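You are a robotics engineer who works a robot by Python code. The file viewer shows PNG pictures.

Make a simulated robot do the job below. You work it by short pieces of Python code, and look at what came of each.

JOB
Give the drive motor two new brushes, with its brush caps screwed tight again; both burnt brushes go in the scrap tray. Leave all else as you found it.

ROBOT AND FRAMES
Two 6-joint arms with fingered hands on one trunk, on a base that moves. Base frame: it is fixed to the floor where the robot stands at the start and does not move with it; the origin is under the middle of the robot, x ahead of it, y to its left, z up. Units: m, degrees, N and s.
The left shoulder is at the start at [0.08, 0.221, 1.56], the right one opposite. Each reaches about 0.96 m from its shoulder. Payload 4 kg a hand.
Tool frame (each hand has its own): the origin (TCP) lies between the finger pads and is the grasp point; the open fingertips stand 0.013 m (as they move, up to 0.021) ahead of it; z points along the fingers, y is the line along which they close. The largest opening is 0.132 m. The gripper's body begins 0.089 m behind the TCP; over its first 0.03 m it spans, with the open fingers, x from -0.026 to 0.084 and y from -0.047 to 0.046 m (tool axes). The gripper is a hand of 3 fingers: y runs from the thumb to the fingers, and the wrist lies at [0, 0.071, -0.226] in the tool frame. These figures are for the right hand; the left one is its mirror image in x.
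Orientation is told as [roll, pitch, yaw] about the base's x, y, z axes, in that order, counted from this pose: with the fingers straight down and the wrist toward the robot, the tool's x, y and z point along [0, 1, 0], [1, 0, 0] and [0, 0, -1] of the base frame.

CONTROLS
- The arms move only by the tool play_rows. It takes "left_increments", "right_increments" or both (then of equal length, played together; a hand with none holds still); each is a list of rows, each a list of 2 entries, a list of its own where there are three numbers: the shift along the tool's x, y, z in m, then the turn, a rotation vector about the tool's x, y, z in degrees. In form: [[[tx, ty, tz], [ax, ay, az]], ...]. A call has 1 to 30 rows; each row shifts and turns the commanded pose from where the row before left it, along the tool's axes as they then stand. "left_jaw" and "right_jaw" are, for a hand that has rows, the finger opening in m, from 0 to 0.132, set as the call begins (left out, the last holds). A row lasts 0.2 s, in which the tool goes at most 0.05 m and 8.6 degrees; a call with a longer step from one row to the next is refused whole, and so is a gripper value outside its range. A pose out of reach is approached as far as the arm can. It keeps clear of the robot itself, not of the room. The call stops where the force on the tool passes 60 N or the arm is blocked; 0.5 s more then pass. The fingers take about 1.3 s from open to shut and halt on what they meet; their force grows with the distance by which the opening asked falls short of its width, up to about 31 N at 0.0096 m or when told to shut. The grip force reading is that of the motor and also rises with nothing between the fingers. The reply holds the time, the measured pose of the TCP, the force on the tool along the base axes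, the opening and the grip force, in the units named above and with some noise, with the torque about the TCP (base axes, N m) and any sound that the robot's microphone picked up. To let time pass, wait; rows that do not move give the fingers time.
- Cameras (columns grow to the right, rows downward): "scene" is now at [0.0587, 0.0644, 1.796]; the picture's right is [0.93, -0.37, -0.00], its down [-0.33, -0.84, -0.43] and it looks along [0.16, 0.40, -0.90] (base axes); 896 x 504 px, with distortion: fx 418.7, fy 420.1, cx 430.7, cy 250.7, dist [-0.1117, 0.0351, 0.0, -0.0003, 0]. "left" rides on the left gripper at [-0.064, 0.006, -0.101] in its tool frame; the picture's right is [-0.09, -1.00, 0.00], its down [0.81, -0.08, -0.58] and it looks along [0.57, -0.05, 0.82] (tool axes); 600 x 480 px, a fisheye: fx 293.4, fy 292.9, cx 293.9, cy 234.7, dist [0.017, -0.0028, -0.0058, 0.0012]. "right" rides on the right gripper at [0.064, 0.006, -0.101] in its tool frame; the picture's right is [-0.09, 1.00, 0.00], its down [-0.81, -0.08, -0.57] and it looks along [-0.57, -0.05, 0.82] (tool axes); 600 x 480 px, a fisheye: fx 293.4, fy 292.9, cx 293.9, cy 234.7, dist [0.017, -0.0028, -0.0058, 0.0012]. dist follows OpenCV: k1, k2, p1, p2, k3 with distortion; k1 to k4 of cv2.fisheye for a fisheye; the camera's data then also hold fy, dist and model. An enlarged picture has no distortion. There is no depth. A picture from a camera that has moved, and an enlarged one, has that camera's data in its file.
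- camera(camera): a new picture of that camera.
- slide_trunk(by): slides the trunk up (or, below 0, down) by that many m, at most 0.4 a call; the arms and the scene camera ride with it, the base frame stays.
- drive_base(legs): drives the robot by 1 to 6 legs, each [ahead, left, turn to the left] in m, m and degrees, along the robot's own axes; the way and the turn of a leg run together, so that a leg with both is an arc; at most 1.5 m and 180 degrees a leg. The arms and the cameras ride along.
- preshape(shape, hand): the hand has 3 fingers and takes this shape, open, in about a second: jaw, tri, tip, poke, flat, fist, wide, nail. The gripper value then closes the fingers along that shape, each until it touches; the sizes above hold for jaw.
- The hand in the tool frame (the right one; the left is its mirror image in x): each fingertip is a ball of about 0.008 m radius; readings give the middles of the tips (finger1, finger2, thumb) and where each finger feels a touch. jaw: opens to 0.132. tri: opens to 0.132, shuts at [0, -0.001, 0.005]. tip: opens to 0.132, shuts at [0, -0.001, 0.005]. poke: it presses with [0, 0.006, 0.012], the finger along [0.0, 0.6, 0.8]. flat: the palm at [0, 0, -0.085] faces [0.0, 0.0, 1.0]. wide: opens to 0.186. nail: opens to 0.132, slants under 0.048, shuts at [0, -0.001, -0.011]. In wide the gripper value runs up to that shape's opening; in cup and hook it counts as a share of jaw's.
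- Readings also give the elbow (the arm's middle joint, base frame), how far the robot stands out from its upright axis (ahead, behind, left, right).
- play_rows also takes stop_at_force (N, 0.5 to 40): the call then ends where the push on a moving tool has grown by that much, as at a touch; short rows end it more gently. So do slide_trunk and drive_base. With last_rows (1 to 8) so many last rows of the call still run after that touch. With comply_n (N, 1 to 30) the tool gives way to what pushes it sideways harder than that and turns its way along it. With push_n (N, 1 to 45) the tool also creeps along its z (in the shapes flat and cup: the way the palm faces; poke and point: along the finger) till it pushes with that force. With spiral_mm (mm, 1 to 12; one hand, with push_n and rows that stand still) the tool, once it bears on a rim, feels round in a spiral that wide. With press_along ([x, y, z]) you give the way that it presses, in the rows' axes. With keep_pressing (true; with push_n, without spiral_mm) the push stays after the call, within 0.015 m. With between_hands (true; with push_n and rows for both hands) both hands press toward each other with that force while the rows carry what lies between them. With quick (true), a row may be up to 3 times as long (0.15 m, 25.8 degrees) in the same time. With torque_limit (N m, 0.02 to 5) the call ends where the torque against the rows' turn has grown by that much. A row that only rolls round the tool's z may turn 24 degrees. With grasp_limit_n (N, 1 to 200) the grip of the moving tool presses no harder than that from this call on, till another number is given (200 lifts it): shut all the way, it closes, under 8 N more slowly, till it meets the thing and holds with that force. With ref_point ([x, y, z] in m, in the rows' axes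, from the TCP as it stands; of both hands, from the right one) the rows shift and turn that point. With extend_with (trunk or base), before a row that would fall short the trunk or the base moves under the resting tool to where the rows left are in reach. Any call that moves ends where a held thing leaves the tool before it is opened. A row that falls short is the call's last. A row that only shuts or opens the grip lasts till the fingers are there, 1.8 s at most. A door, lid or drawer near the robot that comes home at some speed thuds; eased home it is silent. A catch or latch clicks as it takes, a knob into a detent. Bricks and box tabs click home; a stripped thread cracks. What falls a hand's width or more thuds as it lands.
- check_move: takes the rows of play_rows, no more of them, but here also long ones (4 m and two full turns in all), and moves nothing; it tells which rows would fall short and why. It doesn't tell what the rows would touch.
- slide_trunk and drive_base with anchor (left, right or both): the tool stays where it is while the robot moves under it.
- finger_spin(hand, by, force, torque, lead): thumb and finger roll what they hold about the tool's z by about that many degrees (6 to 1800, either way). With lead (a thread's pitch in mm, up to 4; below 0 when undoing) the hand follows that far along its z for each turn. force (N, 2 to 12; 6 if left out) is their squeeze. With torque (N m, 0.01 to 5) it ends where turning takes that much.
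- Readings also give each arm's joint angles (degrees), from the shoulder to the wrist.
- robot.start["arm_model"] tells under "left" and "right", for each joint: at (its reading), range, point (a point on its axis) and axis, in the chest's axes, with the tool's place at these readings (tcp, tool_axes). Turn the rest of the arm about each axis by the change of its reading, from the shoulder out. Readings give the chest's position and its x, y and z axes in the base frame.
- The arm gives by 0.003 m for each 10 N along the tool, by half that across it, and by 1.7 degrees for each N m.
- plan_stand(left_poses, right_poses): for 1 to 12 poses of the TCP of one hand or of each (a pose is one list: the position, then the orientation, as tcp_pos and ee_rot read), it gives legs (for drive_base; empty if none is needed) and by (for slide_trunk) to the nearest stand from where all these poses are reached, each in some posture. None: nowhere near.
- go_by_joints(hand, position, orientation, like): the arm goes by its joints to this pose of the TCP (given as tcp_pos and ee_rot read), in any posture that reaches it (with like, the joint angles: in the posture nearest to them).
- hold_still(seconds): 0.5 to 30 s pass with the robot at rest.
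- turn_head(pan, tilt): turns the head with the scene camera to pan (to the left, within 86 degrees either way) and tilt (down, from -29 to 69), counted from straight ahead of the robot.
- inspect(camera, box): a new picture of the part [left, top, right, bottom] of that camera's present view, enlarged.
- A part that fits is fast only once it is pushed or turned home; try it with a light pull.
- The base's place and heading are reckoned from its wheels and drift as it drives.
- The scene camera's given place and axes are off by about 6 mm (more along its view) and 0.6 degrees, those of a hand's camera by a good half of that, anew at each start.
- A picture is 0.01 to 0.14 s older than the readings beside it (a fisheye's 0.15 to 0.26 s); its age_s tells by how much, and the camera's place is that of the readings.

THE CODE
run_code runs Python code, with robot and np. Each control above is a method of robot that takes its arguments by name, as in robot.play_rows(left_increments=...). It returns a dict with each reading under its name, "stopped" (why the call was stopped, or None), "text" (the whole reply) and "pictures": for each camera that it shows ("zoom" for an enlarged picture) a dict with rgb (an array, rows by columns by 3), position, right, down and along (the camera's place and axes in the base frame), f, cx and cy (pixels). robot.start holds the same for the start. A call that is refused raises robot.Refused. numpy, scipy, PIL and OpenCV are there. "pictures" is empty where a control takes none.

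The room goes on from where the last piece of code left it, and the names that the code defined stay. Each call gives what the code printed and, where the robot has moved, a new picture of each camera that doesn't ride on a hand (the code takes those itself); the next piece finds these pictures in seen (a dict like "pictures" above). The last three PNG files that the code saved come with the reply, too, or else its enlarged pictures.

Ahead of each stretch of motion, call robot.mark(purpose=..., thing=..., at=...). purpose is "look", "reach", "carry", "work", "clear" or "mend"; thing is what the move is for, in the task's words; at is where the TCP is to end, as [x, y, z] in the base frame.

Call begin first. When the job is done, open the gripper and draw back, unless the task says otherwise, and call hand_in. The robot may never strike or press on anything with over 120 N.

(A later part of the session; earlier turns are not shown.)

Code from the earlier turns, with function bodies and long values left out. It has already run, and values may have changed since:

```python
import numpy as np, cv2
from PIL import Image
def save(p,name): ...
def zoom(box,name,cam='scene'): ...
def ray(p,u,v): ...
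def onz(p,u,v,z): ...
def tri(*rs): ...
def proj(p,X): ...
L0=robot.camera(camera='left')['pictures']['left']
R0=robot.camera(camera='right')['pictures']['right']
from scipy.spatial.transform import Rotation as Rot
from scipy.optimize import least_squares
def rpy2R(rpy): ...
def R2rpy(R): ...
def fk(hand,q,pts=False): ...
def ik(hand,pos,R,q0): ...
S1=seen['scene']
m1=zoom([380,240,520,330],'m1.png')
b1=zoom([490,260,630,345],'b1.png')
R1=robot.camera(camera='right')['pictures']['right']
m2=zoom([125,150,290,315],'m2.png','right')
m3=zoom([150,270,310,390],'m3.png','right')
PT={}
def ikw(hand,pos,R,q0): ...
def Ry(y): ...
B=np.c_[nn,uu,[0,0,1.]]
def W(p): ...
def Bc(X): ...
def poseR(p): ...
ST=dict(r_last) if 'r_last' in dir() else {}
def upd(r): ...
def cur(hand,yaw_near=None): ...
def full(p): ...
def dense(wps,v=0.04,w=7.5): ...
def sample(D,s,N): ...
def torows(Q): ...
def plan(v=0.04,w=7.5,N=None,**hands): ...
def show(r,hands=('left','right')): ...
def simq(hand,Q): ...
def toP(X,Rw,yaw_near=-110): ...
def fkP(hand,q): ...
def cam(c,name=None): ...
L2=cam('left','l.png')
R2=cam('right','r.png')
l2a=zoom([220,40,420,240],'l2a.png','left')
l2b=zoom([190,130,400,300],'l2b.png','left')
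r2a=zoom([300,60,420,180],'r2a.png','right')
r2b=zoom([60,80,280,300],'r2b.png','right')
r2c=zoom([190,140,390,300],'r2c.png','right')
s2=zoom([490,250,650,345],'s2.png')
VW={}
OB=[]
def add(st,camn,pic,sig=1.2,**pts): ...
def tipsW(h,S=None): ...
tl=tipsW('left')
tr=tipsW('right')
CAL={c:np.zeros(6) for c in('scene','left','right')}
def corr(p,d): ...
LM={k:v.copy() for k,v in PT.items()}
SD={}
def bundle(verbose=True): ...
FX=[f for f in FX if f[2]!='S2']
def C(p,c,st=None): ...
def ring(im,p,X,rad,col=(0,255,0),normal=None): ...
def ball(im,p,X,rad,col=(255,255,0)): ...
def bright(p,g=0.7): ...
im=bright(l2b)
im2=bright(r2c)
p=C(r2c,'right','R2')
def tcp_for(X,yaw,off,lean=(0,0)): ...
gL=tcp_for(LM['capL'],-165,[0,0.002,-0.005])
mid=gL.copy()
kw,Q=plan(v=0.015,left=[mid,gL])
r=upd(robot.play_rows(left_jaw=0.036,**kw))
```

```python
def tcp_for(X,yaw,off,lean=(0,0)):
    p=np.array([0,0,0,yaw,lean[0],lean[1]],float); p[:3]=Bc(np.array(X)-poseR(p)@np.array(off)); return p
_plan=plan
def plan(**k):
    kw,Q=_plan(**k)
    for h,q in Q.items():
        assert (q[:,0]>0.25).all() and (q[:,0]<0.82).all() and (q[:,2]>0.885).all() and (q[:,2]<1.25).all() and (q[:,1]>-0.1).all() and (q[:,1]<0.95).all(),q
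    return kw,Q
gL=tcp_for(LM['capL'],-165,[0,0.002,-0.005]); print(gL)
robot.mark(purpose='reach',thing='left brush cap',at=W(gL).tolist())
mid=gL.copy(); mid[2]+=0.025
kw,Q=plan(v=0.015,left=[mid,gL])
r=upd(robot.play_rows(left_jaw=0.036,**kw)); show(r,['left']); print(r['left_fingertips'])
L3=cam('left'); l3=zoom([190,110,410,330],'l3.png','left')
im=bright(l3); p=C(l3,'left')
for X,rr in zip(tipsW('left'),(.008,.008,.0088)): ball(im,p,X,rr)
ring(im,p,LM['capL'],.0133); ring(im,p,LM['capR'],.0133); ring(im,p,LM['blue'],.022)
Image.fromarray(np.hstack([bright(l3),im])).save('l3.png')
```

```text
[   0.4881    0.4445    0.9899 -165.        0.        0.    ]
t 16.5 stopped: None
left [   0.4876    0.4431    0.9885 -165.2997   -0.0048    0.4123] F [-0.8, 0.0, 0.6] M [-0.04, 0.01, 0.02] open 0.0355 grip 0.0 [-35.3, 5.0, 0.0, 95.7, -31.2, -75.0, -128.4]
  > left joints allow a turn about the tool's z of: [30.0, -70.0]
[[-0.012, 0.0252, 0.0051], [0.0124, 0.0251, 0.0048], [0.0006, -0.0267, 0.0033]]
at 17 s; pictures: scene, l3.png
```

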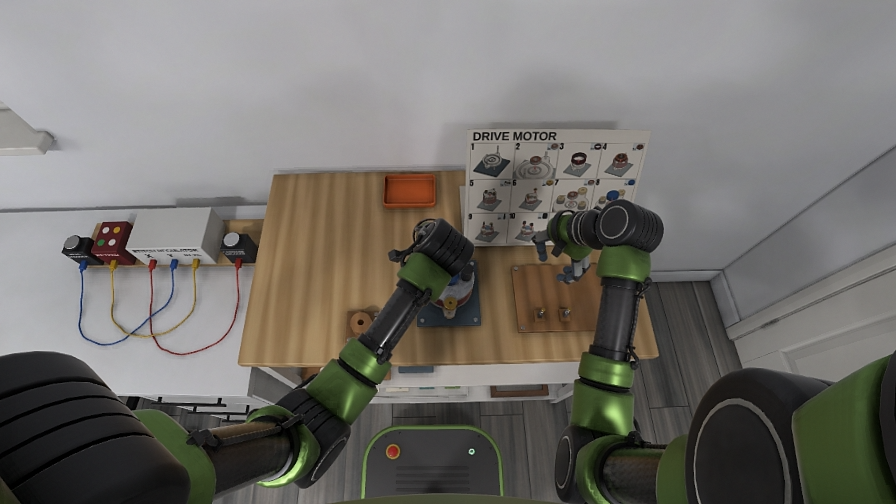

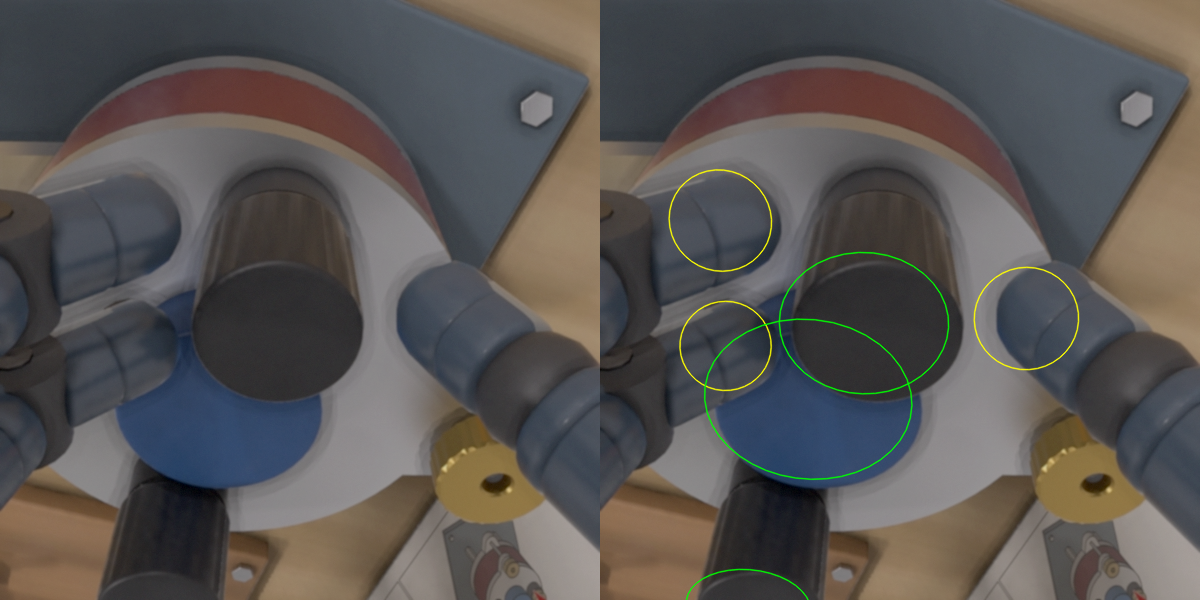

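```python
def camtool(p,S,h):
    R=rpy2R(S[h+'_ee_rot']); return R.T@(p['position']-np.array(S[h+'_tcp_pos'])),R.T@np.c_[p['right'],p['down'],p['along']]
print(camtool(L3,ST,'left')); print(L3['position'],l3['position'],L3['along'],l3['along'],L3['right'],l3['right'],l3['f'],l3['cx'],l3['cy'])
L3b=cam('left'); l3b=zoom([190,110,410,330],'l3b.png','left'); print(L3b['position'],L3b['along'],L3b['age_s'],l3b['position'])
print(camtool(L2,{'left_ee_rot':[0.2,-0.3,-148.2],'left_tcp_pos':[0.3335,0.5583,1.048]},'left'))
print(camtool(L0,robot.start,'left'))
print(np.abs(l3b['rgb'].astype(int)-l3['rgb']).mean())
```

```text
(array([-0.0663,  0.0038, -0.1014]), array([[-0.0938,  0.814 ,  0.5733],
       [-0.9956, -0.0763, -0.0547],
       [-0.0008, -0.5759,  0.8175]]))
[0.3043 0.6173 1.0904] [0.3043 0.6173 1.0904] [ 0.342  -0.4564 -0.8214] [ 0.342  -0.4564 -0.8214] [0.803  0.596  0.0032] [0.803  0.596  0.0032] 716.6 281.6 343.8
[0.3043 0.6173 1.0904] [ 0.342  -0.4564 -0.8214] 0.236 [0.3043 0.6173 1.0904]
(array([-0.0649,  0.0064, -0.1   ]), array([[-0.092 ,  0.8156,  0.5713],
       [-0.9958, -0.0753, -0.0528],
       [-0.    , -0.5738,  0.819 ]]))
(array([-0.0655,  0.0069, -0.1027]), array([[-0.0932,  0.8149,  0.572 ],
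       [-0.9957, -0.0761, -0.0539],
       [-0.0003, -0.5745,  0.8185]]))
6.1303833333333335
at 17 s; pictures: l3b.png
```

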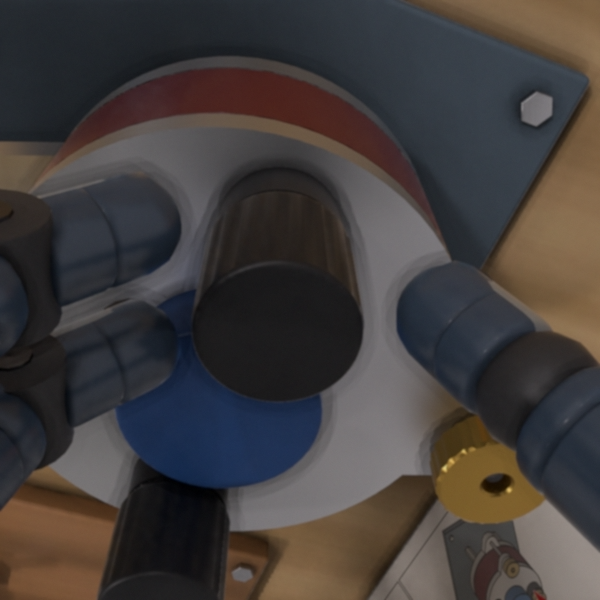

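```python
MR={'left':np.array([[-0.093,0.8149,0.5722],[-0.9957,-0.076,-0.0538],[-0.0003,-0.5745,0.8185]])}
MR['right']=camtool(R0,robot.start,'right')[1]
for h in MR:
    U,_,Vt=np.linalg.svd(MR[h]); MR[h]=U@Vt
MT={'left':np.array([-0.064,0.006,-0.101]),'right':np.array([0.064,0.006,-0.101])}
STA={}   # station: dict(cam, Rp, Tp (tool pose from picture), Tr (reading))
def station(name,c,pic,reading=None,sig=1.0):
    A=np.c_[pic['right'],pic['down'],pic['along']]; U,_,Vt=np.linalg.svd(A); A=U@Vt
    if c=='scene': Rp,Tp=A,np.array(pic['position'],float)
    else: Rp=A@MR[c].T; Tp=pic['position']-Rp@MT[c]
    T=Tp if reading is None else (Tp+np.array(reading))/2
    STA[name]=dict(cam=c,R=Rp,T=T,sig=sig*(0.001 if reading is None else 0.0008))
    if reading is not None: print(name,'picture-reading',(Tp-np.array(reading))*1e3)
station('S1','scene',S1);station('S2','scene',s2)
station('R1','right',R1,[0.4485,0.6836,1.0994]);station('R2','right',R2,[0.3923,0.3209,1.0512])
station('L2','left',L2,[0.3335,0.5583,1.048]);station('L3','left',L3,ST['left_tcp_pos'])
def spose(s,D=None):
    d=(SD if D is None else D).get(s,np.zeros(6)); return STA[s]['T']+d[:3],Rot.from_rotvec(d[3:]).as_matrix()@STA[s]['R']
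def campic(p,c,T,R,cal=None):
    d=CAL[c] if cal is None else cal
    if c!='scene': T,R=T+R@MT[c],R@MR[c]
    q=dict(p); q['position']=T+R@d[:3]; q['right'],q['down'],q['along']=(R@Rot.from_rotvec(d[3:]).as_matrix()).T; return q
def C(p,s): return campic(p,STA[s]['cam'],*spose(s))
def CT(p,c): return campic(p,c,np.zeros(3),np.eye(3))   # camera in tool frame
TP=[]  # (tool point, station of that hand, pic, station of pic,u,v,sig)
def add(st,pic,sig=1.2,**pts):
    for k,uv in pts.items(): OB.append((k,pic,st,uv[0],uv[1],sig))
def addtips(hs,tips,pic,st,uvs,sig=3):
    for t,uv in zip(tips,uvs):
        if uv is not None: TP.append((np.array(t),hs,pic,st,uv[0],uv[1],sig))
def sym(t):
    t=np.array(t); y=(t[0,1]+t[1,1])/2; z=(t[0,2]+t[1,2])/2
    return [[np.sign(t[0,0])*0.012,y,z],[np.sign(t[1,0])*0.012,y,z],[0,t[2,1],t[2,2]]]
addtips('L2',sym([[-0.0121,0.033,0.0054],[0.0122,0.0327,0.0057],[-0.0003,-0.0336,0.0039]]),l2b,'L2',[(85,222),(95,355),(517,329)])
tr2=sym([[0.012,0.0259,0.0048],[-0.0113,0.0261,0.0049],[0,-0.0264,0.004]])
addtips('R2',tr2,r2c,'R2',[(456,180),(455,322),(101,290)]); addtips('R2',tr2,s2,'S2',[(419,103),(384,143),(293,38)])
addtips('L3',sym(ST['left_fingertips']),l3,'L3',[(130,224),(133,344),(447,313)])
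add('L3',l3,capL=(278.5,331.5),scFL=(537,108),bdFL=(242,574),nutF=(496,481))
OB=[o for o in OB if o[0] not in('bdFR','nutN')]
REL=[]  # (station a, station b, commanded shift in world, sigma)
SD={}
def bundle(verbose=True,only=None):
    names=sorted({o[0] for o in OB}); sts=sorted(STA); cams=['scene','left','right']
    for k in names:
        if k not in LM:
            rs=[ray(C(o[1],o[2]),o[3],o[4]) for o in OB if o[0]==k]
            LM[k]=tri(*rs)[0] if len({o[2] for o in OB if o[0]==k})>1 else rs[0][0]+rs[0][1]*(0.98-rs[0][0][2])/rs[0][1][2]
    x0=np.r_[np.concatenate([CAL[c] for c in cams]),np.concatenate([SD.get(s,np.zeros(6)) for s in sts]),np.concatenate([LM[k] for k in names])]
    def un(x):
        Cc={c:x[6*i:6*i+6] for i,c in enumerate(cams)}; D={s:x[18+6*i:24+6*i] for i,s in enumerate(sts)}; o=18+6*len(sts)
        return Cc,D,{k:x[o+3*i:o+3*i+3] for i,k in enumerate(names)}
    def f(x):
        Cc,D,L=un(x); res=[]; cache={}; PS={s:spose(s,D) for s in sts}
        def cp(p,s):
            if id(p) not in cache: c=STA[s]['cam']; cache[id(p)]=campic(p,c,*PS[s],Cc[c])
            return cache[id(p)]
        for k,p,s,u,v,sg in OB: res.append((proj(cp(p,s),L[k])-[u,v])/sg)
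        for t,hs,p,s,u,v,sg in TP: res.append((proj(cp(p,s),PS[hs][0]+PS[hs][1]@t)-[u,v])/sg)
        for c in cams: res.append(Cc[c]/(np.array([.006,.006,.009,.01,.01,.01])*(1 if c=='scene' else .55)))
        for s in sts: res.append(D[s]/np.array([STA[s]['sig']]*3+[.0025]*3))
        for k in names: res.append((L[k]-LM[k])/0.1)
        return np.concatenate(res)
    s=least_squares(f,x0,x_scale=0.001); Cc,D,L=un(s.x); CAL.update(Cc); SD.update(D); LM.update(L)
    cov=np.linalg.inv(s.jac.T@s.jac); sd=un(np.sqrt(np.diag(cov)))
    if verbose:
        print('cost',2*s.cost,len(s.fun)-len(x0)-3*len(names))
        for c in cams: print(c,Cc[c][:3]*1e3,np.degrees(Cc[c][3:]),'+-',sd[0][c][:3]*1e3)
        for k in sts[-40:]: 
            if only is None or k in only: print(k,D[k][:3]*1e3,np.degrees(D[k][3:]))
        for k in names:
            if only is None or k in only: print(k,Bc(L[k]),sd[2][k]*1e3)
        for i,o in enumerate(OB+TP):
            e=s.fun[2*i:2*i+2]
            if np.linalg.norm(e)>1.8: print('res',o[0],o[2] if isinstance(o[2],str) else o[3],e)
bundle()
def intool(X,s):
    T,R=spose(s); return R.T@(X-T)
print('cap in tool',intool(LM['capL'],'L3'))
```

```text
R1 picture-reading [-0.1449  1.271   0.8319]
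R2 picture-reading [ 0.7897 -0.0727 -0.5778]
L2 picture-reading [-0.9802  0.616  -1.0729]
L3 picture-reading [0.8429 2.9926 0.5653]
cost 35.36279006035002 87
scene [-3.0193 -3.5281 -9.5713] [ 0.1585 -0.0945  0.1289] +- [3.3041 3.0471 2.9112]
left [-0.5042 -0.8568  3.7339] [-0.111  -0.1414  0.0643] +- [0.4589 0.4263 0.6636]
right [4.7223 2.7283 4.3673] [0.1202 0.177  0.4049] +- [0.4571 0.4296 0.8027]
L2 [ 0.7185 -0.4262  0.1411] [-0.0694  0.0069  0.0048]
L3 [-0.5003 -0.1126  0.667 ] [0.0301 0.0164 0.0332]
R1 [-0.0994  0.4727 -0.1645] [ 0.0118 -0.0507 -0.1364]
R2 [-0.1239  0.009  -0.7389] [-0.0258 -0.0323  0.0917]
S1 [0.0164 0.0216 0.1493] [ 0.0114  0.0021 -0.0107]
S2 [-0.0093  0.0681  0.0009] [-0.0002 -0.009   0.0062]
bdFL [0.5438 0.2349 0.8749] [0.7534 0.8148 1.2214]
bdNL [0.393  0.2337 0.8748] [0.791  0.8537 1.4098]
bdNR [ 0.394  -0.0069  0.8738] [1.3096 3.0282 2.7579]
blue [0.4871 0.4054 0.9698] [0.6691 0.6849 1.3554]
br1 [0.4179 0.1938 0.9219] [0.8168 0.9404 1.3117]
br2 [0.4184 0.1335 0.9212] [0.8452 1.0251 1.267 ]
capL [0.4869 0.4434 0.9937] [0.4782 0.5631 0.8365]
capR [0.4872 0.367  0.9941] [0.5061 0.6514 0.8252]
nutF [0.5545 0.4056 0.9688] [0.5353 0.5925 0.8216]
scFL [0.5598 0.4683 0.8716] [0.6928 0.6725 1.3537]
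scFR [0.56   0.3434 0.872 ] [0.7012 0.7473 1.2095]
scNL [0.4141 0.4674 0.8714] [0.6886 0.7068 1.2874]
scNR [0.4149 0.3422 0.8707] [0.7334 0.7706 1.4334]
cap in tool [ 0.0007  0.0013 -0.0042]
at 17 s; pictures: none, as the robot has not moved
```

```python
robot.mark(purpose='work',thing='left brush cap',at=W(gL).tolist())
r=upd(robot.finger_spin(hand='left',by=-360,force=10,torque=0.8,lead=-2)); show(r,['left']); print(r['text'])
L4=cam('left'); l4=zoom([190,110,410,330],'l4.png','left')
```

```text
t 84.0 stopped: None
left [   0.4857    0.4428    0.9889 -165.3965    0.8669    0.6392] F [-0.3, -0.1, 0.3] M [0.0, 0.02, -0.01] open 0.028 grip 0.0 [-35.8, 4.5, 0.0, 96.5, -32.1, -74.9, -128.0]
  > fingers rolled: -360.0
  > strokes: 7
clock: 84.0
left_tcp_pos: [0.3399, 0.5625, 0.9889]
left_ee_rot: [-0.4, 1.0, -148.9]
left_force: [-0.3, -0.1, 0.3]
left_mean force: [-0.37, 0.01, -0.41]
left_moment: [0.0, 0.02, -0.01]
left_opening: 0.028
left_grasp_force: 0.0
left_shape: tip
left_fingertips: [[-0.0121, 0.0219, 0.0062], [0.0116, 0.0222, 0.0051], [0.0006, -0.0237, 0.0038]]
left_joint angles: [-35.8, 4.5, 0.0, 96.5, -32.1, -74.9, -128.0]
left_elbow: [-0.0516, 0.6402, 1.1876]
right_tcp_pos: [0.3921, 0.3213, 1.0515]
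right_ee_rot: [0.1, 0.2, -118.4]
right_force: [0.3, -0.5, 0.9]
right_mean force: [0.08, 0.07, 0.14]
right_moment: [-0.01, -0.03, -0.04]
right_opening: 0.0349
right_grasp_force: 0.0
right_shape: tip
right_fingertips: [[0.012, 0.0259, 0.0048], [-0.0113, 0.0261, 0.0049], [0.0, -0.0264, 0.004]]
right_joint angles: [12.5, -3.5, 0.0, 116.1, 33.0, -88.7, 128.1]
right_elbow: [0.0257, 0.2401, 1.1804]
trunk travel left (down, up): [-0.811, 0.029]
robot x, y, heading: [-0.1297, 0.4261, 15.8]
stands out: [0.551, 0.29, 0.32, 0.356]
chest position: [-0.1233, 0.4281, 1.5589]
chest axes: [[0.9612, 0.2758, -0.0018], [-0.2758, 0.9612, 0.0006], [0.0018, -0.0001, 1.0]]
head pan, tilt: [0.0, 62.0]
fingers rolled: -360.0
strokes: 7
at 84 s; pictures: scene, l4.png
```

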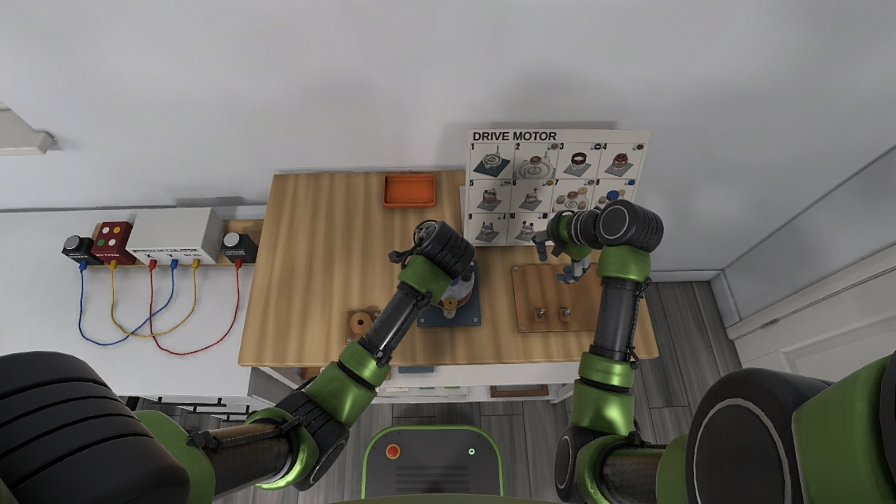

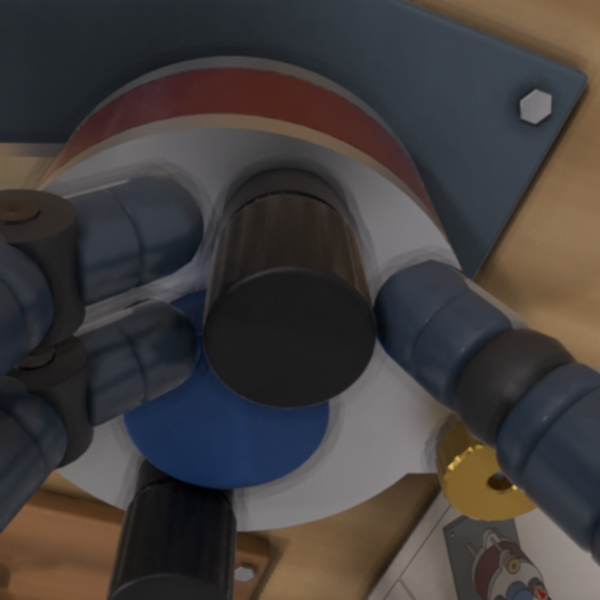

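```python
station('L4','left',L4,ST['left_tcp_pos'])
add('L4',l4,scFL=(535.5,105.5),bdFL=(244,573),nutF=(499,482))
bundle(only=['L4','capL'])
p=C(l4,'L4'); 
for dz in (0,.001,.002,.003): print(dz,proj(p,LM['capL']+[0,0,dz]))
im=bright(l4,0.6); ring(im,p,LM['capL']+[0,0,.002],.0133); ring(im,p,LM['blue'],.022);ring(im,p,LM['capR'],.0133)
Image.fromarray(np.hstack([bright(l4,0.6),im])).save('o.png')
print(intool(LM['capL'],'L4'),toP(*spose('L4')))
```

```text
L4 picture-reading [1.1643 1.3109 1.8473]
cost 43.015417910857146 93
scene [-2.8925 -3.7156 -9.1777] [ 0.144  -0.087   0.1048] +- [3.3007 3.0407 2.8815]
left [-0.3166 -1.0193  3.7495] [-0.1759 -0.2181  0.019 ] +- [0.4472 0.4154 0.6542]
right [4.6674 2.7902 4.3389] [0.1341 0.1996 0.3923] +- [0.4564 0.4288 0.7978]
L4 [ 0.0443  0.8992 -0.4759] [-0.1264  0.0125 -0.0369]
capL [0.4868 0.4432 0.9939] [0.4469 0.533  0.8093]
0 [285.1425 334.7294]
0.001 [285.251  338.3401]
0.002 [285.361  342.0041]
0.003 [285.4726 345.7225]
[ 0.0009  0.0001 -0.0046] [   0.4867    0.4441    0.9893 -165.3982    0.7532    0.5231]
at 84 s; pictures: o.png
```

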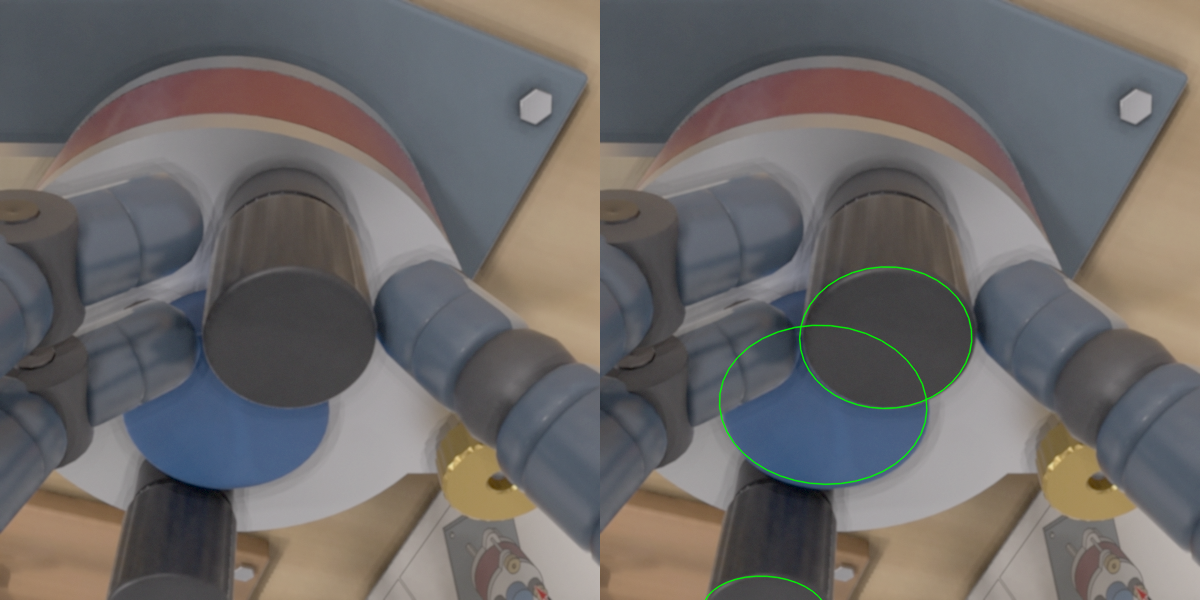

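```python
r=upd(robot.finger_spin(hand='left',by=-900,force=8,lead=-2)); show(r,['left']); print(r['left_fingertips'])
L5=cam('left'); l5=zoom([190,110,410,330],'l5.png','left')
```

```text
t 148.3 stopped: None
left [   0.487     0.4415    0.9927 -116.0008    0.4844    0.7651] F [0.1, 0.7, 0.3] M [0.0, -0.06, -0.01] open 0.0281 grip 0.2 [-37.7, 13.8, 0.0, 85.0, -41.4, -104.4, -86.5]
  > fingers rolled: -410.0
  > strokes: 7
[[-0.0124, 0.0213, 0.0053], [0.0115, 0.0217, 0.0051], [0.0006, -0.0237, 0.0038]]
at 148 s; pictures: scene, l5.png
```

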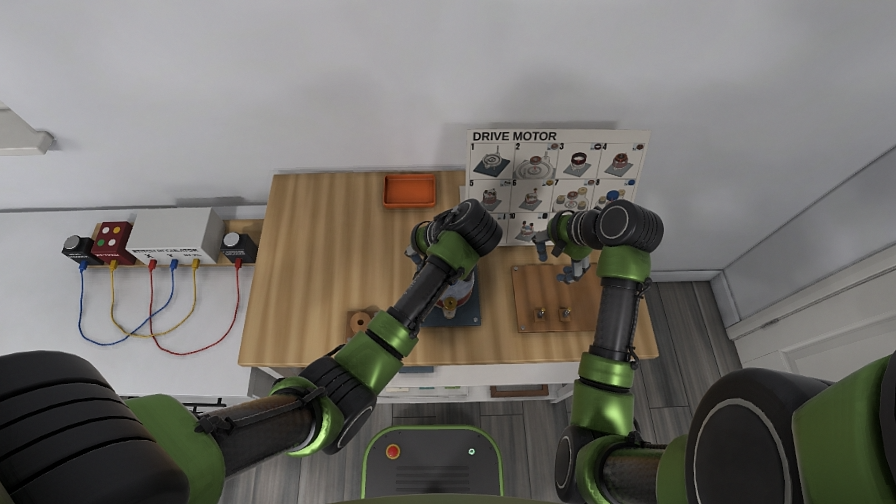

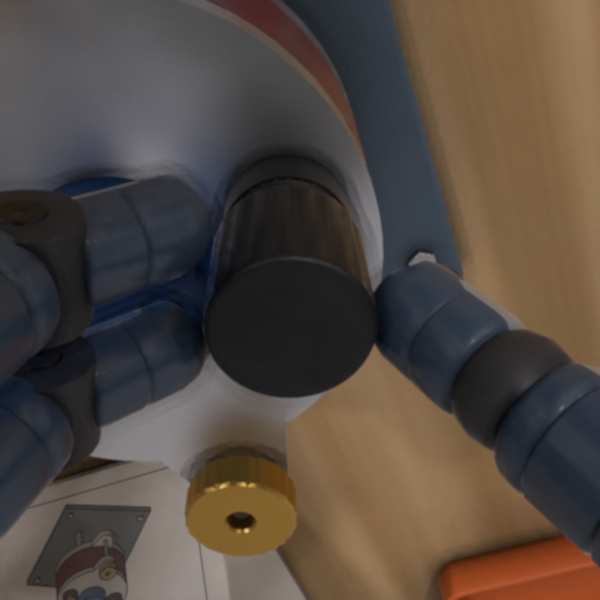

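```python
print(r['text'][-300:])
l5b=zoom([250,130,350,230],'l5b.png','left')
Image.fromarray(bright(l5b,0.5)).save('l5b.png')
R5=cam('right','r.png')
s5=zoom([400,235,500,305],'s5.png')
```

```text
wn, up): [-0.811, 0.029]
robot x, y, heading: [-0.1297, 0.4261, 15.8]
stands out: [0.535, 0.29, 0.32, 0.356]
chest position: [-0.123, 0.428, 1.5589]
chest axes: [[0.9612, 0.2758, -0.0019], [-0.2758, 0.9612, 0.0007], [0.002, -0.0001, 1.0]]
head pan, tilt: [0.0, 62.0]
fingers rolled: -410.0
strokes: 7
at 148 s; pictures: l5b.png, r.png, s5.png
```

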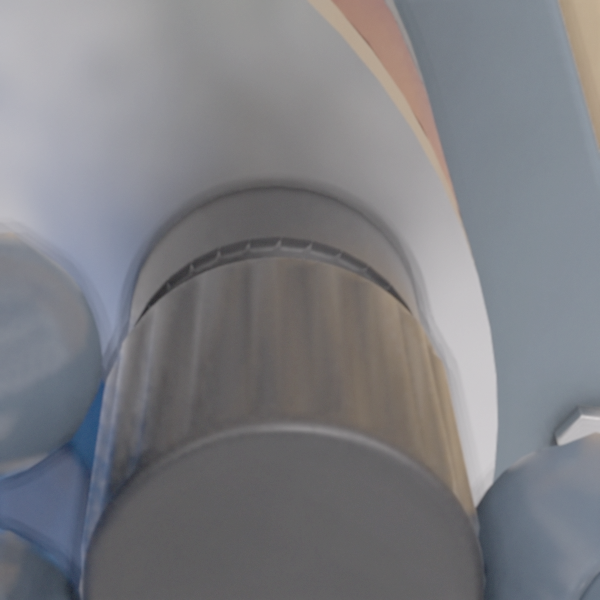

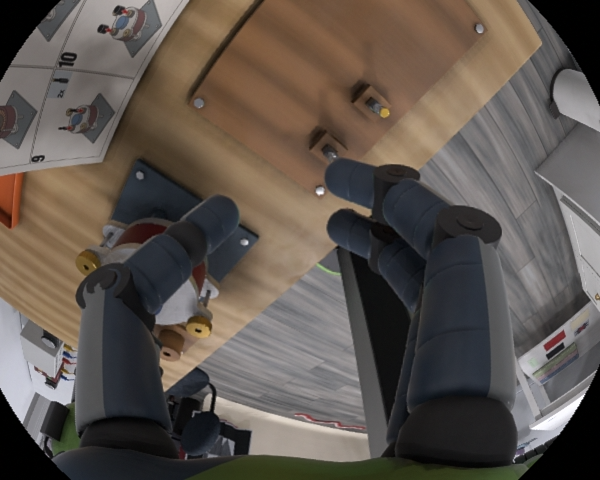

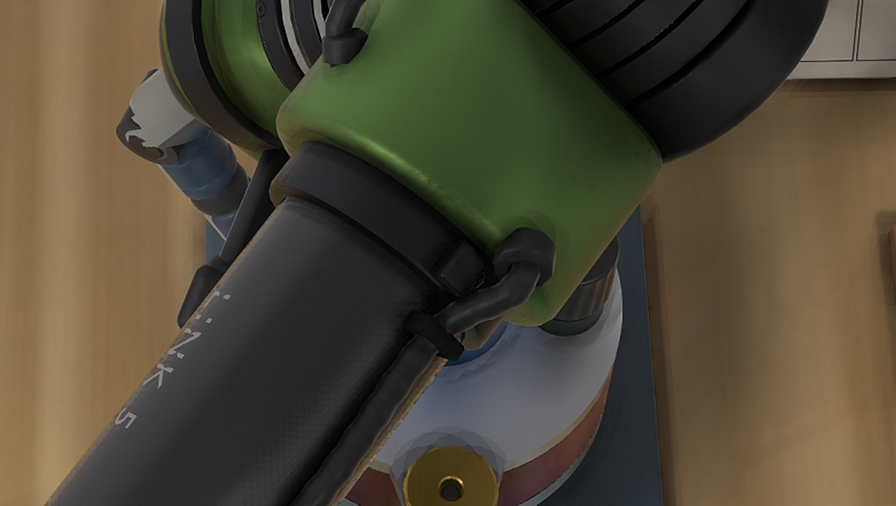

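```python
from scipy.ndimage import map_coordinates, gaussian_filter
RAD={'capL':.0133,'capR':.0133,'blue':.022,'nutF':.0135}
_a=np.linspace(0,2*np.pi,72,endpoint=False); _circ=np.c_[np.cos(_a),np.sin(_a),0*_a]
def projN(p,X):
    v=X-p['position']; c=np.c_[v@p['right'],v@p['down'],v@p['along']]
    return np.c_[p['cx']+p['f']*c[:,0]/c[:,2],p['cy']+p['f']*c[:,1]/c[:,2]]
def ecen(p,X,rad):
    # centre of the image ellipse of a level circle (pole of the line at infinity)
    K=np.array([[p['f'],0,p['cx']],[0,p['f'],p['cy']],[0,0,1]]); A=np.array([p['right'],p['down'],p['along']])
    Hm=K@np.c_[A[:,0],A[:,1],A@(X-p['position'])]; c=Hm@np.diag([rad*rad,rad*rad,-1])@Hm.T@[0,0,1.]
    return c[:2]/c[2]
_proj=proj
def fitring(p,X,rad,win=5,freez=True,freer=False,mask=None,it=3):
    g=gaussian_filter(p['rgb'].astype(float),(0.8,0.8,0)); x=np.r_[X,rad]
    for _ in range(it):
        P=projN(p,x[:3]+x[3]*_circ); t=np.roll(P,-1,0)-np.roll(P,1,0); n=np.c_[t[:,1],-t[:,0]]; n/=np.linalg.norm(n,axis=1)[:,None]
        ss=np.arange(-win,win+.01,.25); S=P[:,None]+n[:,None]*ss[None,:,None]
        V=np.stack([map_coordinates(np.sqrt(g[...,c]),[S[...,1],S[...,0]],order=1,mode='nearest') for c in range(3)],-1)
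        G=np.linalg.norm(np.gradient(V,axis=1),axis=2); j=G.argmax(1); w=np.minimum(G.max(1)/np.median(G.max(1)),1.5)*((j>0)&(j<len(ss)-1))
        if mask is not None: w=w*mask(P)
        E=P+n*ss[j][:,None]; free=[0,1]+([2] if freez else [])+([3] if freer else [])
        def f(y):
            xx=x.copy(); xx[free]=y; return w*((projN(p,xx[:3]+xx[3]*_circ)-E)*n).sum(1)
        s=least_squares(f,x[free],loss='cauchy',f_scale=0.8,x_scale=1e-3); x[free]=s.x; win=max(3,win*0.6)
    return x,np.median(np.abs(s.fun))
station('L5','left',L5,ST['left_tcp_pos'])
add('L5',l5,nutF=(240.5,520))
import inspect as _i
def projL(p,k,X): return ecen(p,X,RAD[k]) if k in RAD and 'dist' not in p else proj(p,X)
def bundle(verbose=True,only=None):
    names=sorted({o[0] for o in OB}); sts=sorted(STA); cams=['scene','left','right']
    for k in names:
        if k not in LM:
            rs=[ray(C(o[1],o[2]),o[3],o[4]) for o in OB if o[0]==k]
            LM[k]=tri(*rs)[0] if len({o[2] for o in OB if o[0]==k})>1 else rs[0][0]+rs[0][1]*(0.98-rs[0][0][2])/rs[0][1][2]
    x0=np.r_[np.concatenate([CAL[c] for c in cams]),np.concatenate([SD.get(s,np.zeros(6)) for s in sts]),np.concatenate([LM[k] for k in names])]
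    def un(x):
        Cc={c:x[6*i:6*i+6] for i,c in enumerate(cams)}; D={s:x[18+6*i:24+6*i] for i,s in enumerate(sts)}; o=18+6*len(sts)
        return Cc,D,{k:x[o+3*i:o+3*i+3] for i,k in enumerate(names)}
    def f(x):
        Cc,D,L=un(x); res=[]; cache={}; PS={s:spose(s,D) for s in sts}
        def cp(p,s):
            if id(p) not in cache: c=STA[s]['cam']; cache[id(p)]=campic(p,c,*PS[s],Cc[c])
            return cache[id(p)]
        for k,p,s,u,v,sg in OB: res.append((projL(cp(p,s),k,L[k])-[u,v])/sg)
        for t,hs,p,s,u,v,sg in TP: res.append((proj(cp(p,s),PS[hs][0]+PS[hs][1]@t)-[u,v])/sg)
        for c in cams: res.append(Cc[c]/(np.array([.006,.006,.009,.01,.01,.01])*(1 if c=='scene' else .55)))
        for s in sts: res.append(D[s]/np.array([STA[s]['sig']]*3+[.0025]*3))
        for k in names: res.append((L[k]-LM[k])/0.1)
        return np.concatenate(res)
    s=least_squares(f,x0,x_scale=0.001); Cc,D,L=un(s.x); CAL.update(Cc); SD.update(D); LM.update(L)
    cov=np.linalg.inv(s.jac.T@s.jac); sd=un(np.sqrt(np.diag(cov)))
    if verbose:
        print('cost',2*s.cost,len(s.fun)-len(x0)-3*len(names))
        for c in cams: print(c,Cc[c][:3]*1e3,np.degrees(Cc[c][3:]),'+-',sd[0][c][:3]*1e3)
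        for k in sts: 
            if only is None or k in only: print(k,D[k][:3]*1e3,np.degrees(D[k][3:]))
        for k in names:
            if only is None or k in only: print(k,Bc(L[k]),sd[2][k]*1e3)
        for i,o in enumerate(OB+TP):
            e=s.fun[2*i:2*i+2]
            if np.linalg.norm(e)>1.8: print('res',o[0],o[2] if isinstance(o[2],str) else o[3],e)
del RAD['nutF']
bundle()
x,e=fitring(C(l3,'L3'),LM['capL'],.0133,freez=False,freer=True); print(Bc(x),x[3],e); RC=x[3]
for pic,s,dz in ((l3,'L3',0),(l4,'L4',.002),(l5,'L5',.003)):
    x,e=fitring(C(pic,s),LM['capL']+[0,0,dz],RC,win=8,it=4); print(s,Bc(x),e,intool(x[:3],s))
```

```text
L5 picture-reading [-0.5241  0.1573  0.4115]
cost 42.18247901976674 95
scene [-1.6786 -4.2991 -8.5173] [ 0.1243 -0.1354  0.1214] +- [3.2961 3.0319 2.871 ]
left [-0.3777 -1.1752  3.8277] [-0.2448 -0.1867  0.0554] +- [0.4465 0.4147 0.6453]
right [4.6769 2.7796 4.4074] [0.1214 0.1964 0.3894] +- [0.4561 0.4284 0.7938]
L2 [ 0.7321 -0.6894  0.2622] [-0.038   0.0106  0.0295]
L3 [-0.525  -0.4715  0.8988] [ 0.0734 -0.0143  0.0238]
L4 [ 0.0882  0.7634 -0.3499] [-0.1222  0.01   -0.0417]
L5 [-0.2656  0.5055 -0.3885] [0.0102 0.0199 0.0189]
R1 [-0.1266 -0.0034  0.1178] [ 0.0025 -0.0478 -0.1292]
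R2 [ 0.0702 -0.1434 -0.636 ] [-0.0367 -0.0354  0.0897]
S1 [ 0.0812 -0.0288  0.1986] [ 0.0144  0.0062 -0.0111]
S2 [-0.0398  0.0897 -0.0497] [-0.0018 -0.0105  0.0083]
bdFL [0.5438 0.2346 0.8754] [0.7332 0.7762 1.1565]
bdNL [0.3933 0.2334 0.8753] [0.7622 0.813  1.3576]
bdNR [ 0.3944 -0.0068  0.8745] [1.2916 2.9931 2.6956]
blue [0.4871 0.4047 0.9716] [0.6392 0.6289 1.3264]
br1 [0.4181 0.1935 0.9225] [0.795  0.9108 1.2609]
br2 [0.4186 0.1333 0.9218] [0.8251 1.0006 1.2163]
capL [0.4869 0.4427 0.9944] [0.437  0.4967 0.7864]
capR [0.4874 0.3664 0.9947] [0.4757 0.6009 0.7768]
nutF [0.5544 0.4049 0.9692] [0.506  0.491  0.7251]
scFL [0.5596 0.4678 0.872 ] [0.6628 0.5957 1.2746]
scFR [0.56   0.3429 0.8725] [0.6803 0.6936 1.1417]
scNL [0.4142 0.4668 0.872 ] [0.6351 0.6375 1.2348]
scNR [0.4151 0.3416 0.8713] [0.7    0.7165 1.3742]
Traceback (most recent call last):
  File "code31", line 66, in <module>
    x,e=fitring(C(l3,'L3'),LM['capL'],.0133,freez=False,freer=True); print(Bc(x),x[3],e); RC=x[3]
                                                                           ~~^^^
  File "code13", line 5, in Bc
    def Bc(X): return B.T@np.array(X,float)
                      ~~~^~~~~~~~~~~~~~~~~~
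ValueError: matmul: Input operand 1 has a mismatch in its core dimension 0, with gufunc signature (n?,k),(k,m?)->(n?,m?) (size 4 is different from 3)
at 148 s; pictures: none, as the robot has not moved
```

```python
def Bc(X): return B.T@np.array(X[:3],float)
x,e=fitring(C(l3,'L3'),LM['capL'],.0133,freez=False,freer=True); print(Bc(x),x[3],e); RC=x[3]
ims=[]
for pic,s,dz in ((l3,'L3',0),(l4,'L4',.002),(l5,'L5',.003)):
    x,e=fitring(C(pic,s),LM['capL']+[0,0,dz],RC,win=8,it=4); print(s,Bc(x),e,intool(x[:3],s))
    im=bright(pic,0.6); ring(im,C(pic,s),x[:3],RC); 
    for z in (0.9665,0.957): ring(im,C(pic,s),np.r_[LM['capL'][:2],z],0.014,(255,0,0))
    ims.append(im[130:430,150:450])
Image.fromarray(cv2.resize(np.hstack(ims),None,fx=1.6,fy=1.6)).save('o.png')
```

```text
[0.4867 0.4429 0.9944] 0.013291745167181252 0.3162174544470976
L3 [0.4867 0.4429 0.9944] 0.3058247716852014 [ 0.0008  0.0013 -0.0047]
L4 [0.4873 0.4433 0.9957] 0.3765230140791239 [ 0.0008 -0.0005 -0.0062]
L5 [0.4867 0.4428 0.9976] 0.32134444751287694 [-0.0003 -0.0006 -0.0051]
at 148 s; pictures: o.png
```

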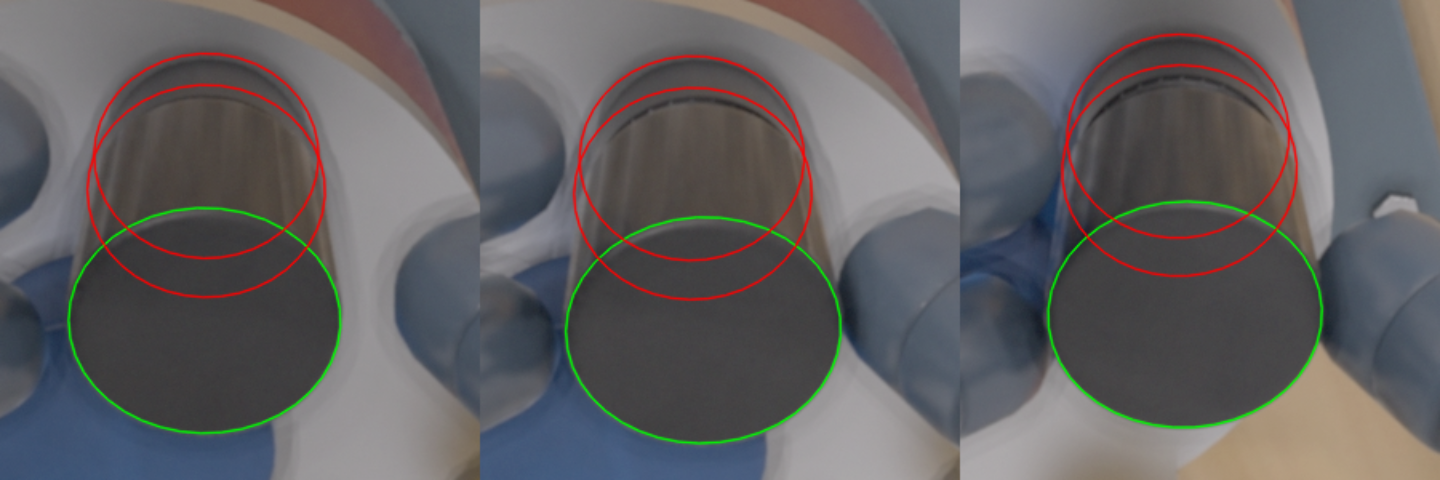

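```python
r=upd(robot.finger_spin(hand='left',by=-720,force=8,lead=-1.5)); show(r,['left']); print(r['left_fingertips'])
L6=cam('left'); l6=zoom([190,110,410,330],'l6.png','left')
station('L6','left',L6,ST['left_tcp_pos'])
x,e=fitring(C(l6,'L6'),spose('L6')[0]+[0,0,.005],RC,win=10,it=4); print(Bc(x),e,intool(x[:3],'L6'))
```

```text
t 188.8 stopped: it has come off its thread and is still held
left [   0.4863    0.4445    0.9984 -116.2988    0.1308    0.7162] F [-0.1, -0.4, -0.2] M [0.02, 0.01, 0.02] open 0.0203 grip 8.5 [-37.4, 13.8, 0.0, 86.1, -41.5, -105.1, -87.8]
  > left_touch: [[-0.008, 0.0121, 0.0046], [0.0075, 0.0118, 0.0048], [-0.0005, -0.0119, 0.0039]]
  > fingers rolled: -240.0
  > strokes: 4
  > stopped: it has come off its thread and is still held
[[-0.0116, 0.0153, 0.0051], [0.0113, 0.0174, 0.0053], [0.0003, -0.0189, 0.0026]]
L6 picture-reading [ 1.3008 -0.3753  2.1856]
[0.4853 0.4434 1.0059] 0.42515035806625956 [-0.001   0.0012 -0.0065]
at 189 s; pictures: scene, l6.png
```

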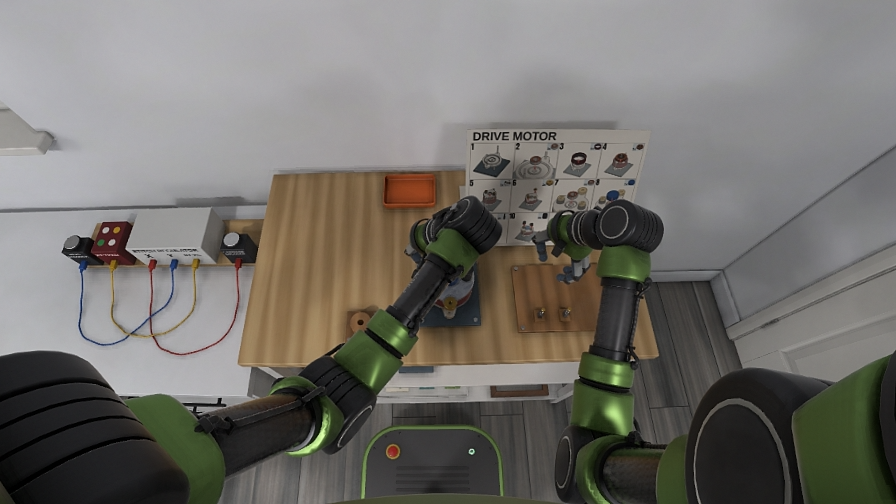

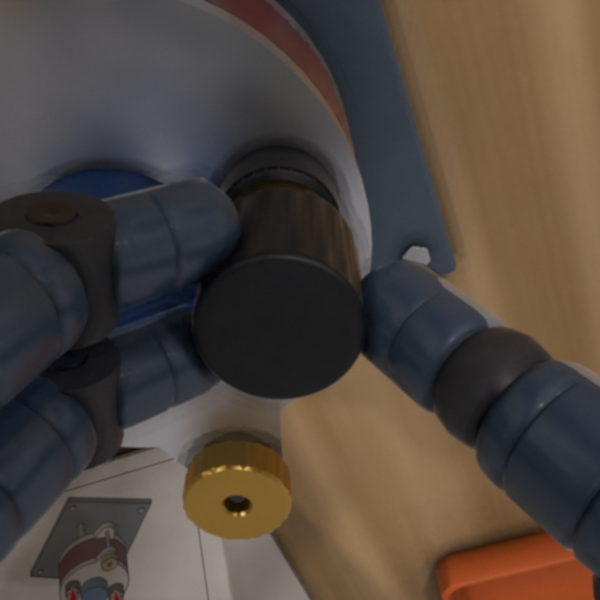

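```python
c0=toP(*spose('L6')); print(c0)
waitL=[0.48,0.63,1.045,-170,0,0]
robot.mark(purpose='carry',thing='left brush cap',at=W(waitL).tolist())
c=cur('left'); up1=c+[0,0,0.02,0,0,0]; up2=c+[0,0,0.04,0,0,0]
kw1,Q=plan(v=0.012,left=[up2])
rows=kw1['left_increments'][:-1]
D,s=dense([Q['left'][-2],[up2[0],up2[1]+0.02,up2[2]+0.008,-124,0,0],waitL],0.035,7.5); Q2=sample(D,s,10)
rows+=torows(Q2)
r=upd(robot.play_rows(left_increments=rows)); show(r,['left'])
L7=cam('left','l.png'); station('L7','left',L7,ST['left_tcp_pos'])
def zoomat(X,half,name,c,raw):
    u,v=proj(raw,X); 
    hw,hh=(half*16/9,half) if c=='scene' else (half,half)
    return zoom([int(u-hw),int(v-hh),int(u+hw),int(v+hh)],name,c)
l7=zoomat(LM['capL']-[0,0,.01],50,'l7.png','left',L7)
S7=cam('scene'); s7=zoomat(LM['blue'],40,'s7.png','scene',S7)
```

```text
[   0.4868    0.4441    0.9995 -116.3708    0.1954    0.8201]
t 193.2 stopped: None
left [   0.4814    0.627     1.0474 -170.        0.197     0.0347] F [0.3, 0.1, 0.8] M [0.01, 0.0, -0.01] open 0.0209 grip 31.2 [-8.6, -5.8, 0.0, 117.4, -12.8, -73.3, -161.5]
  > left_touch: [[-0.0076, 0.0114, 0.0035], [0.0081, 0.0127, 0.004], [0.0008, -0.0106, 0.0025]]
  > left joints allow a turn about the tool's z of: [10.0, -80.0]
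L7 picture-reading [-0.4848  0.0651 -1.3785]
at 193 s; pictures: scene, l.png, l7.png, s7.png
```

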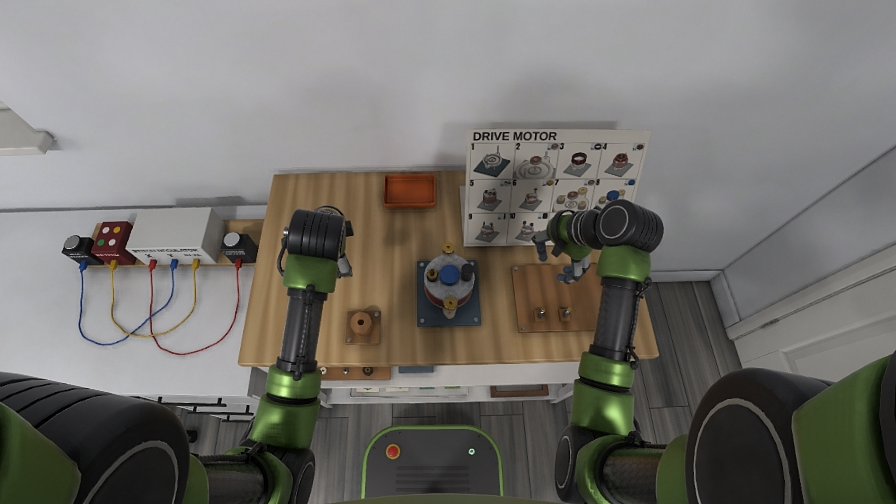

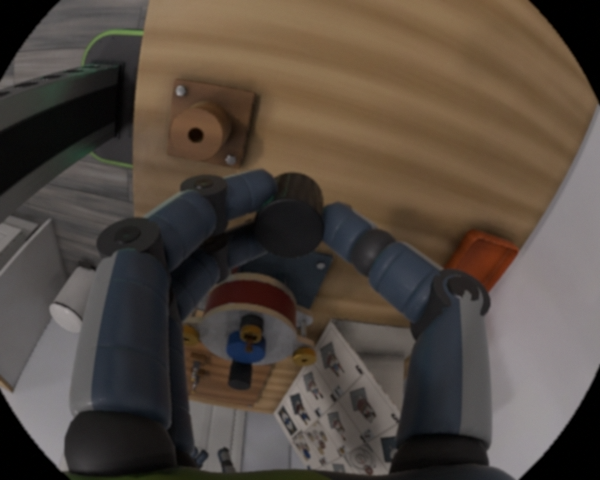

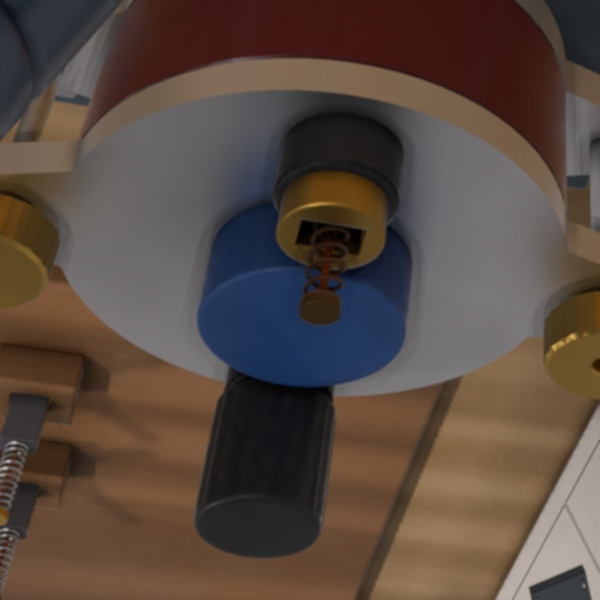

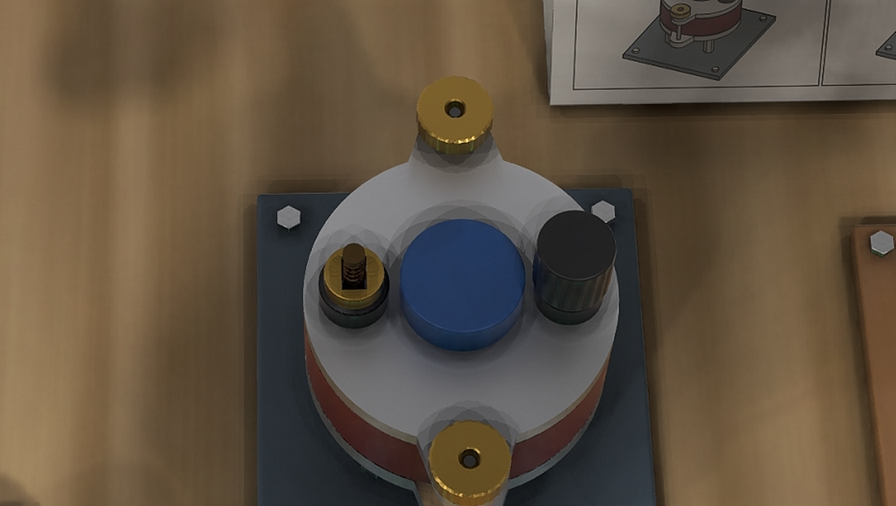

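```python
station('S7','scene',S7)
l7b=zoom([228,312,273,357],'l7b.png','left'); Image.fromarray(bright(l7b,0.6)).save('l7b.png')
s7b=zoom([410,260,455,286],'s7b.png'); Image.fromarray(bright(s7b,0.6)).save('s7b.png')
l7c=zoom([190,160,400,300],'l7c.png','left')
print(l7['f'],l7b['f'],s7['f'],s7b['f'],r['left_fingertips'])
```

```text
1431.8 2238.2 2626.4 5819.4 [[-0.0116, 0.0153, 0.0051], [0.0116, 0.0155, 0.0049], [0.0, -0.0165, 0.0028]]
at 193 s; pictures: l7b.png, s7b.png, l7c.png
```

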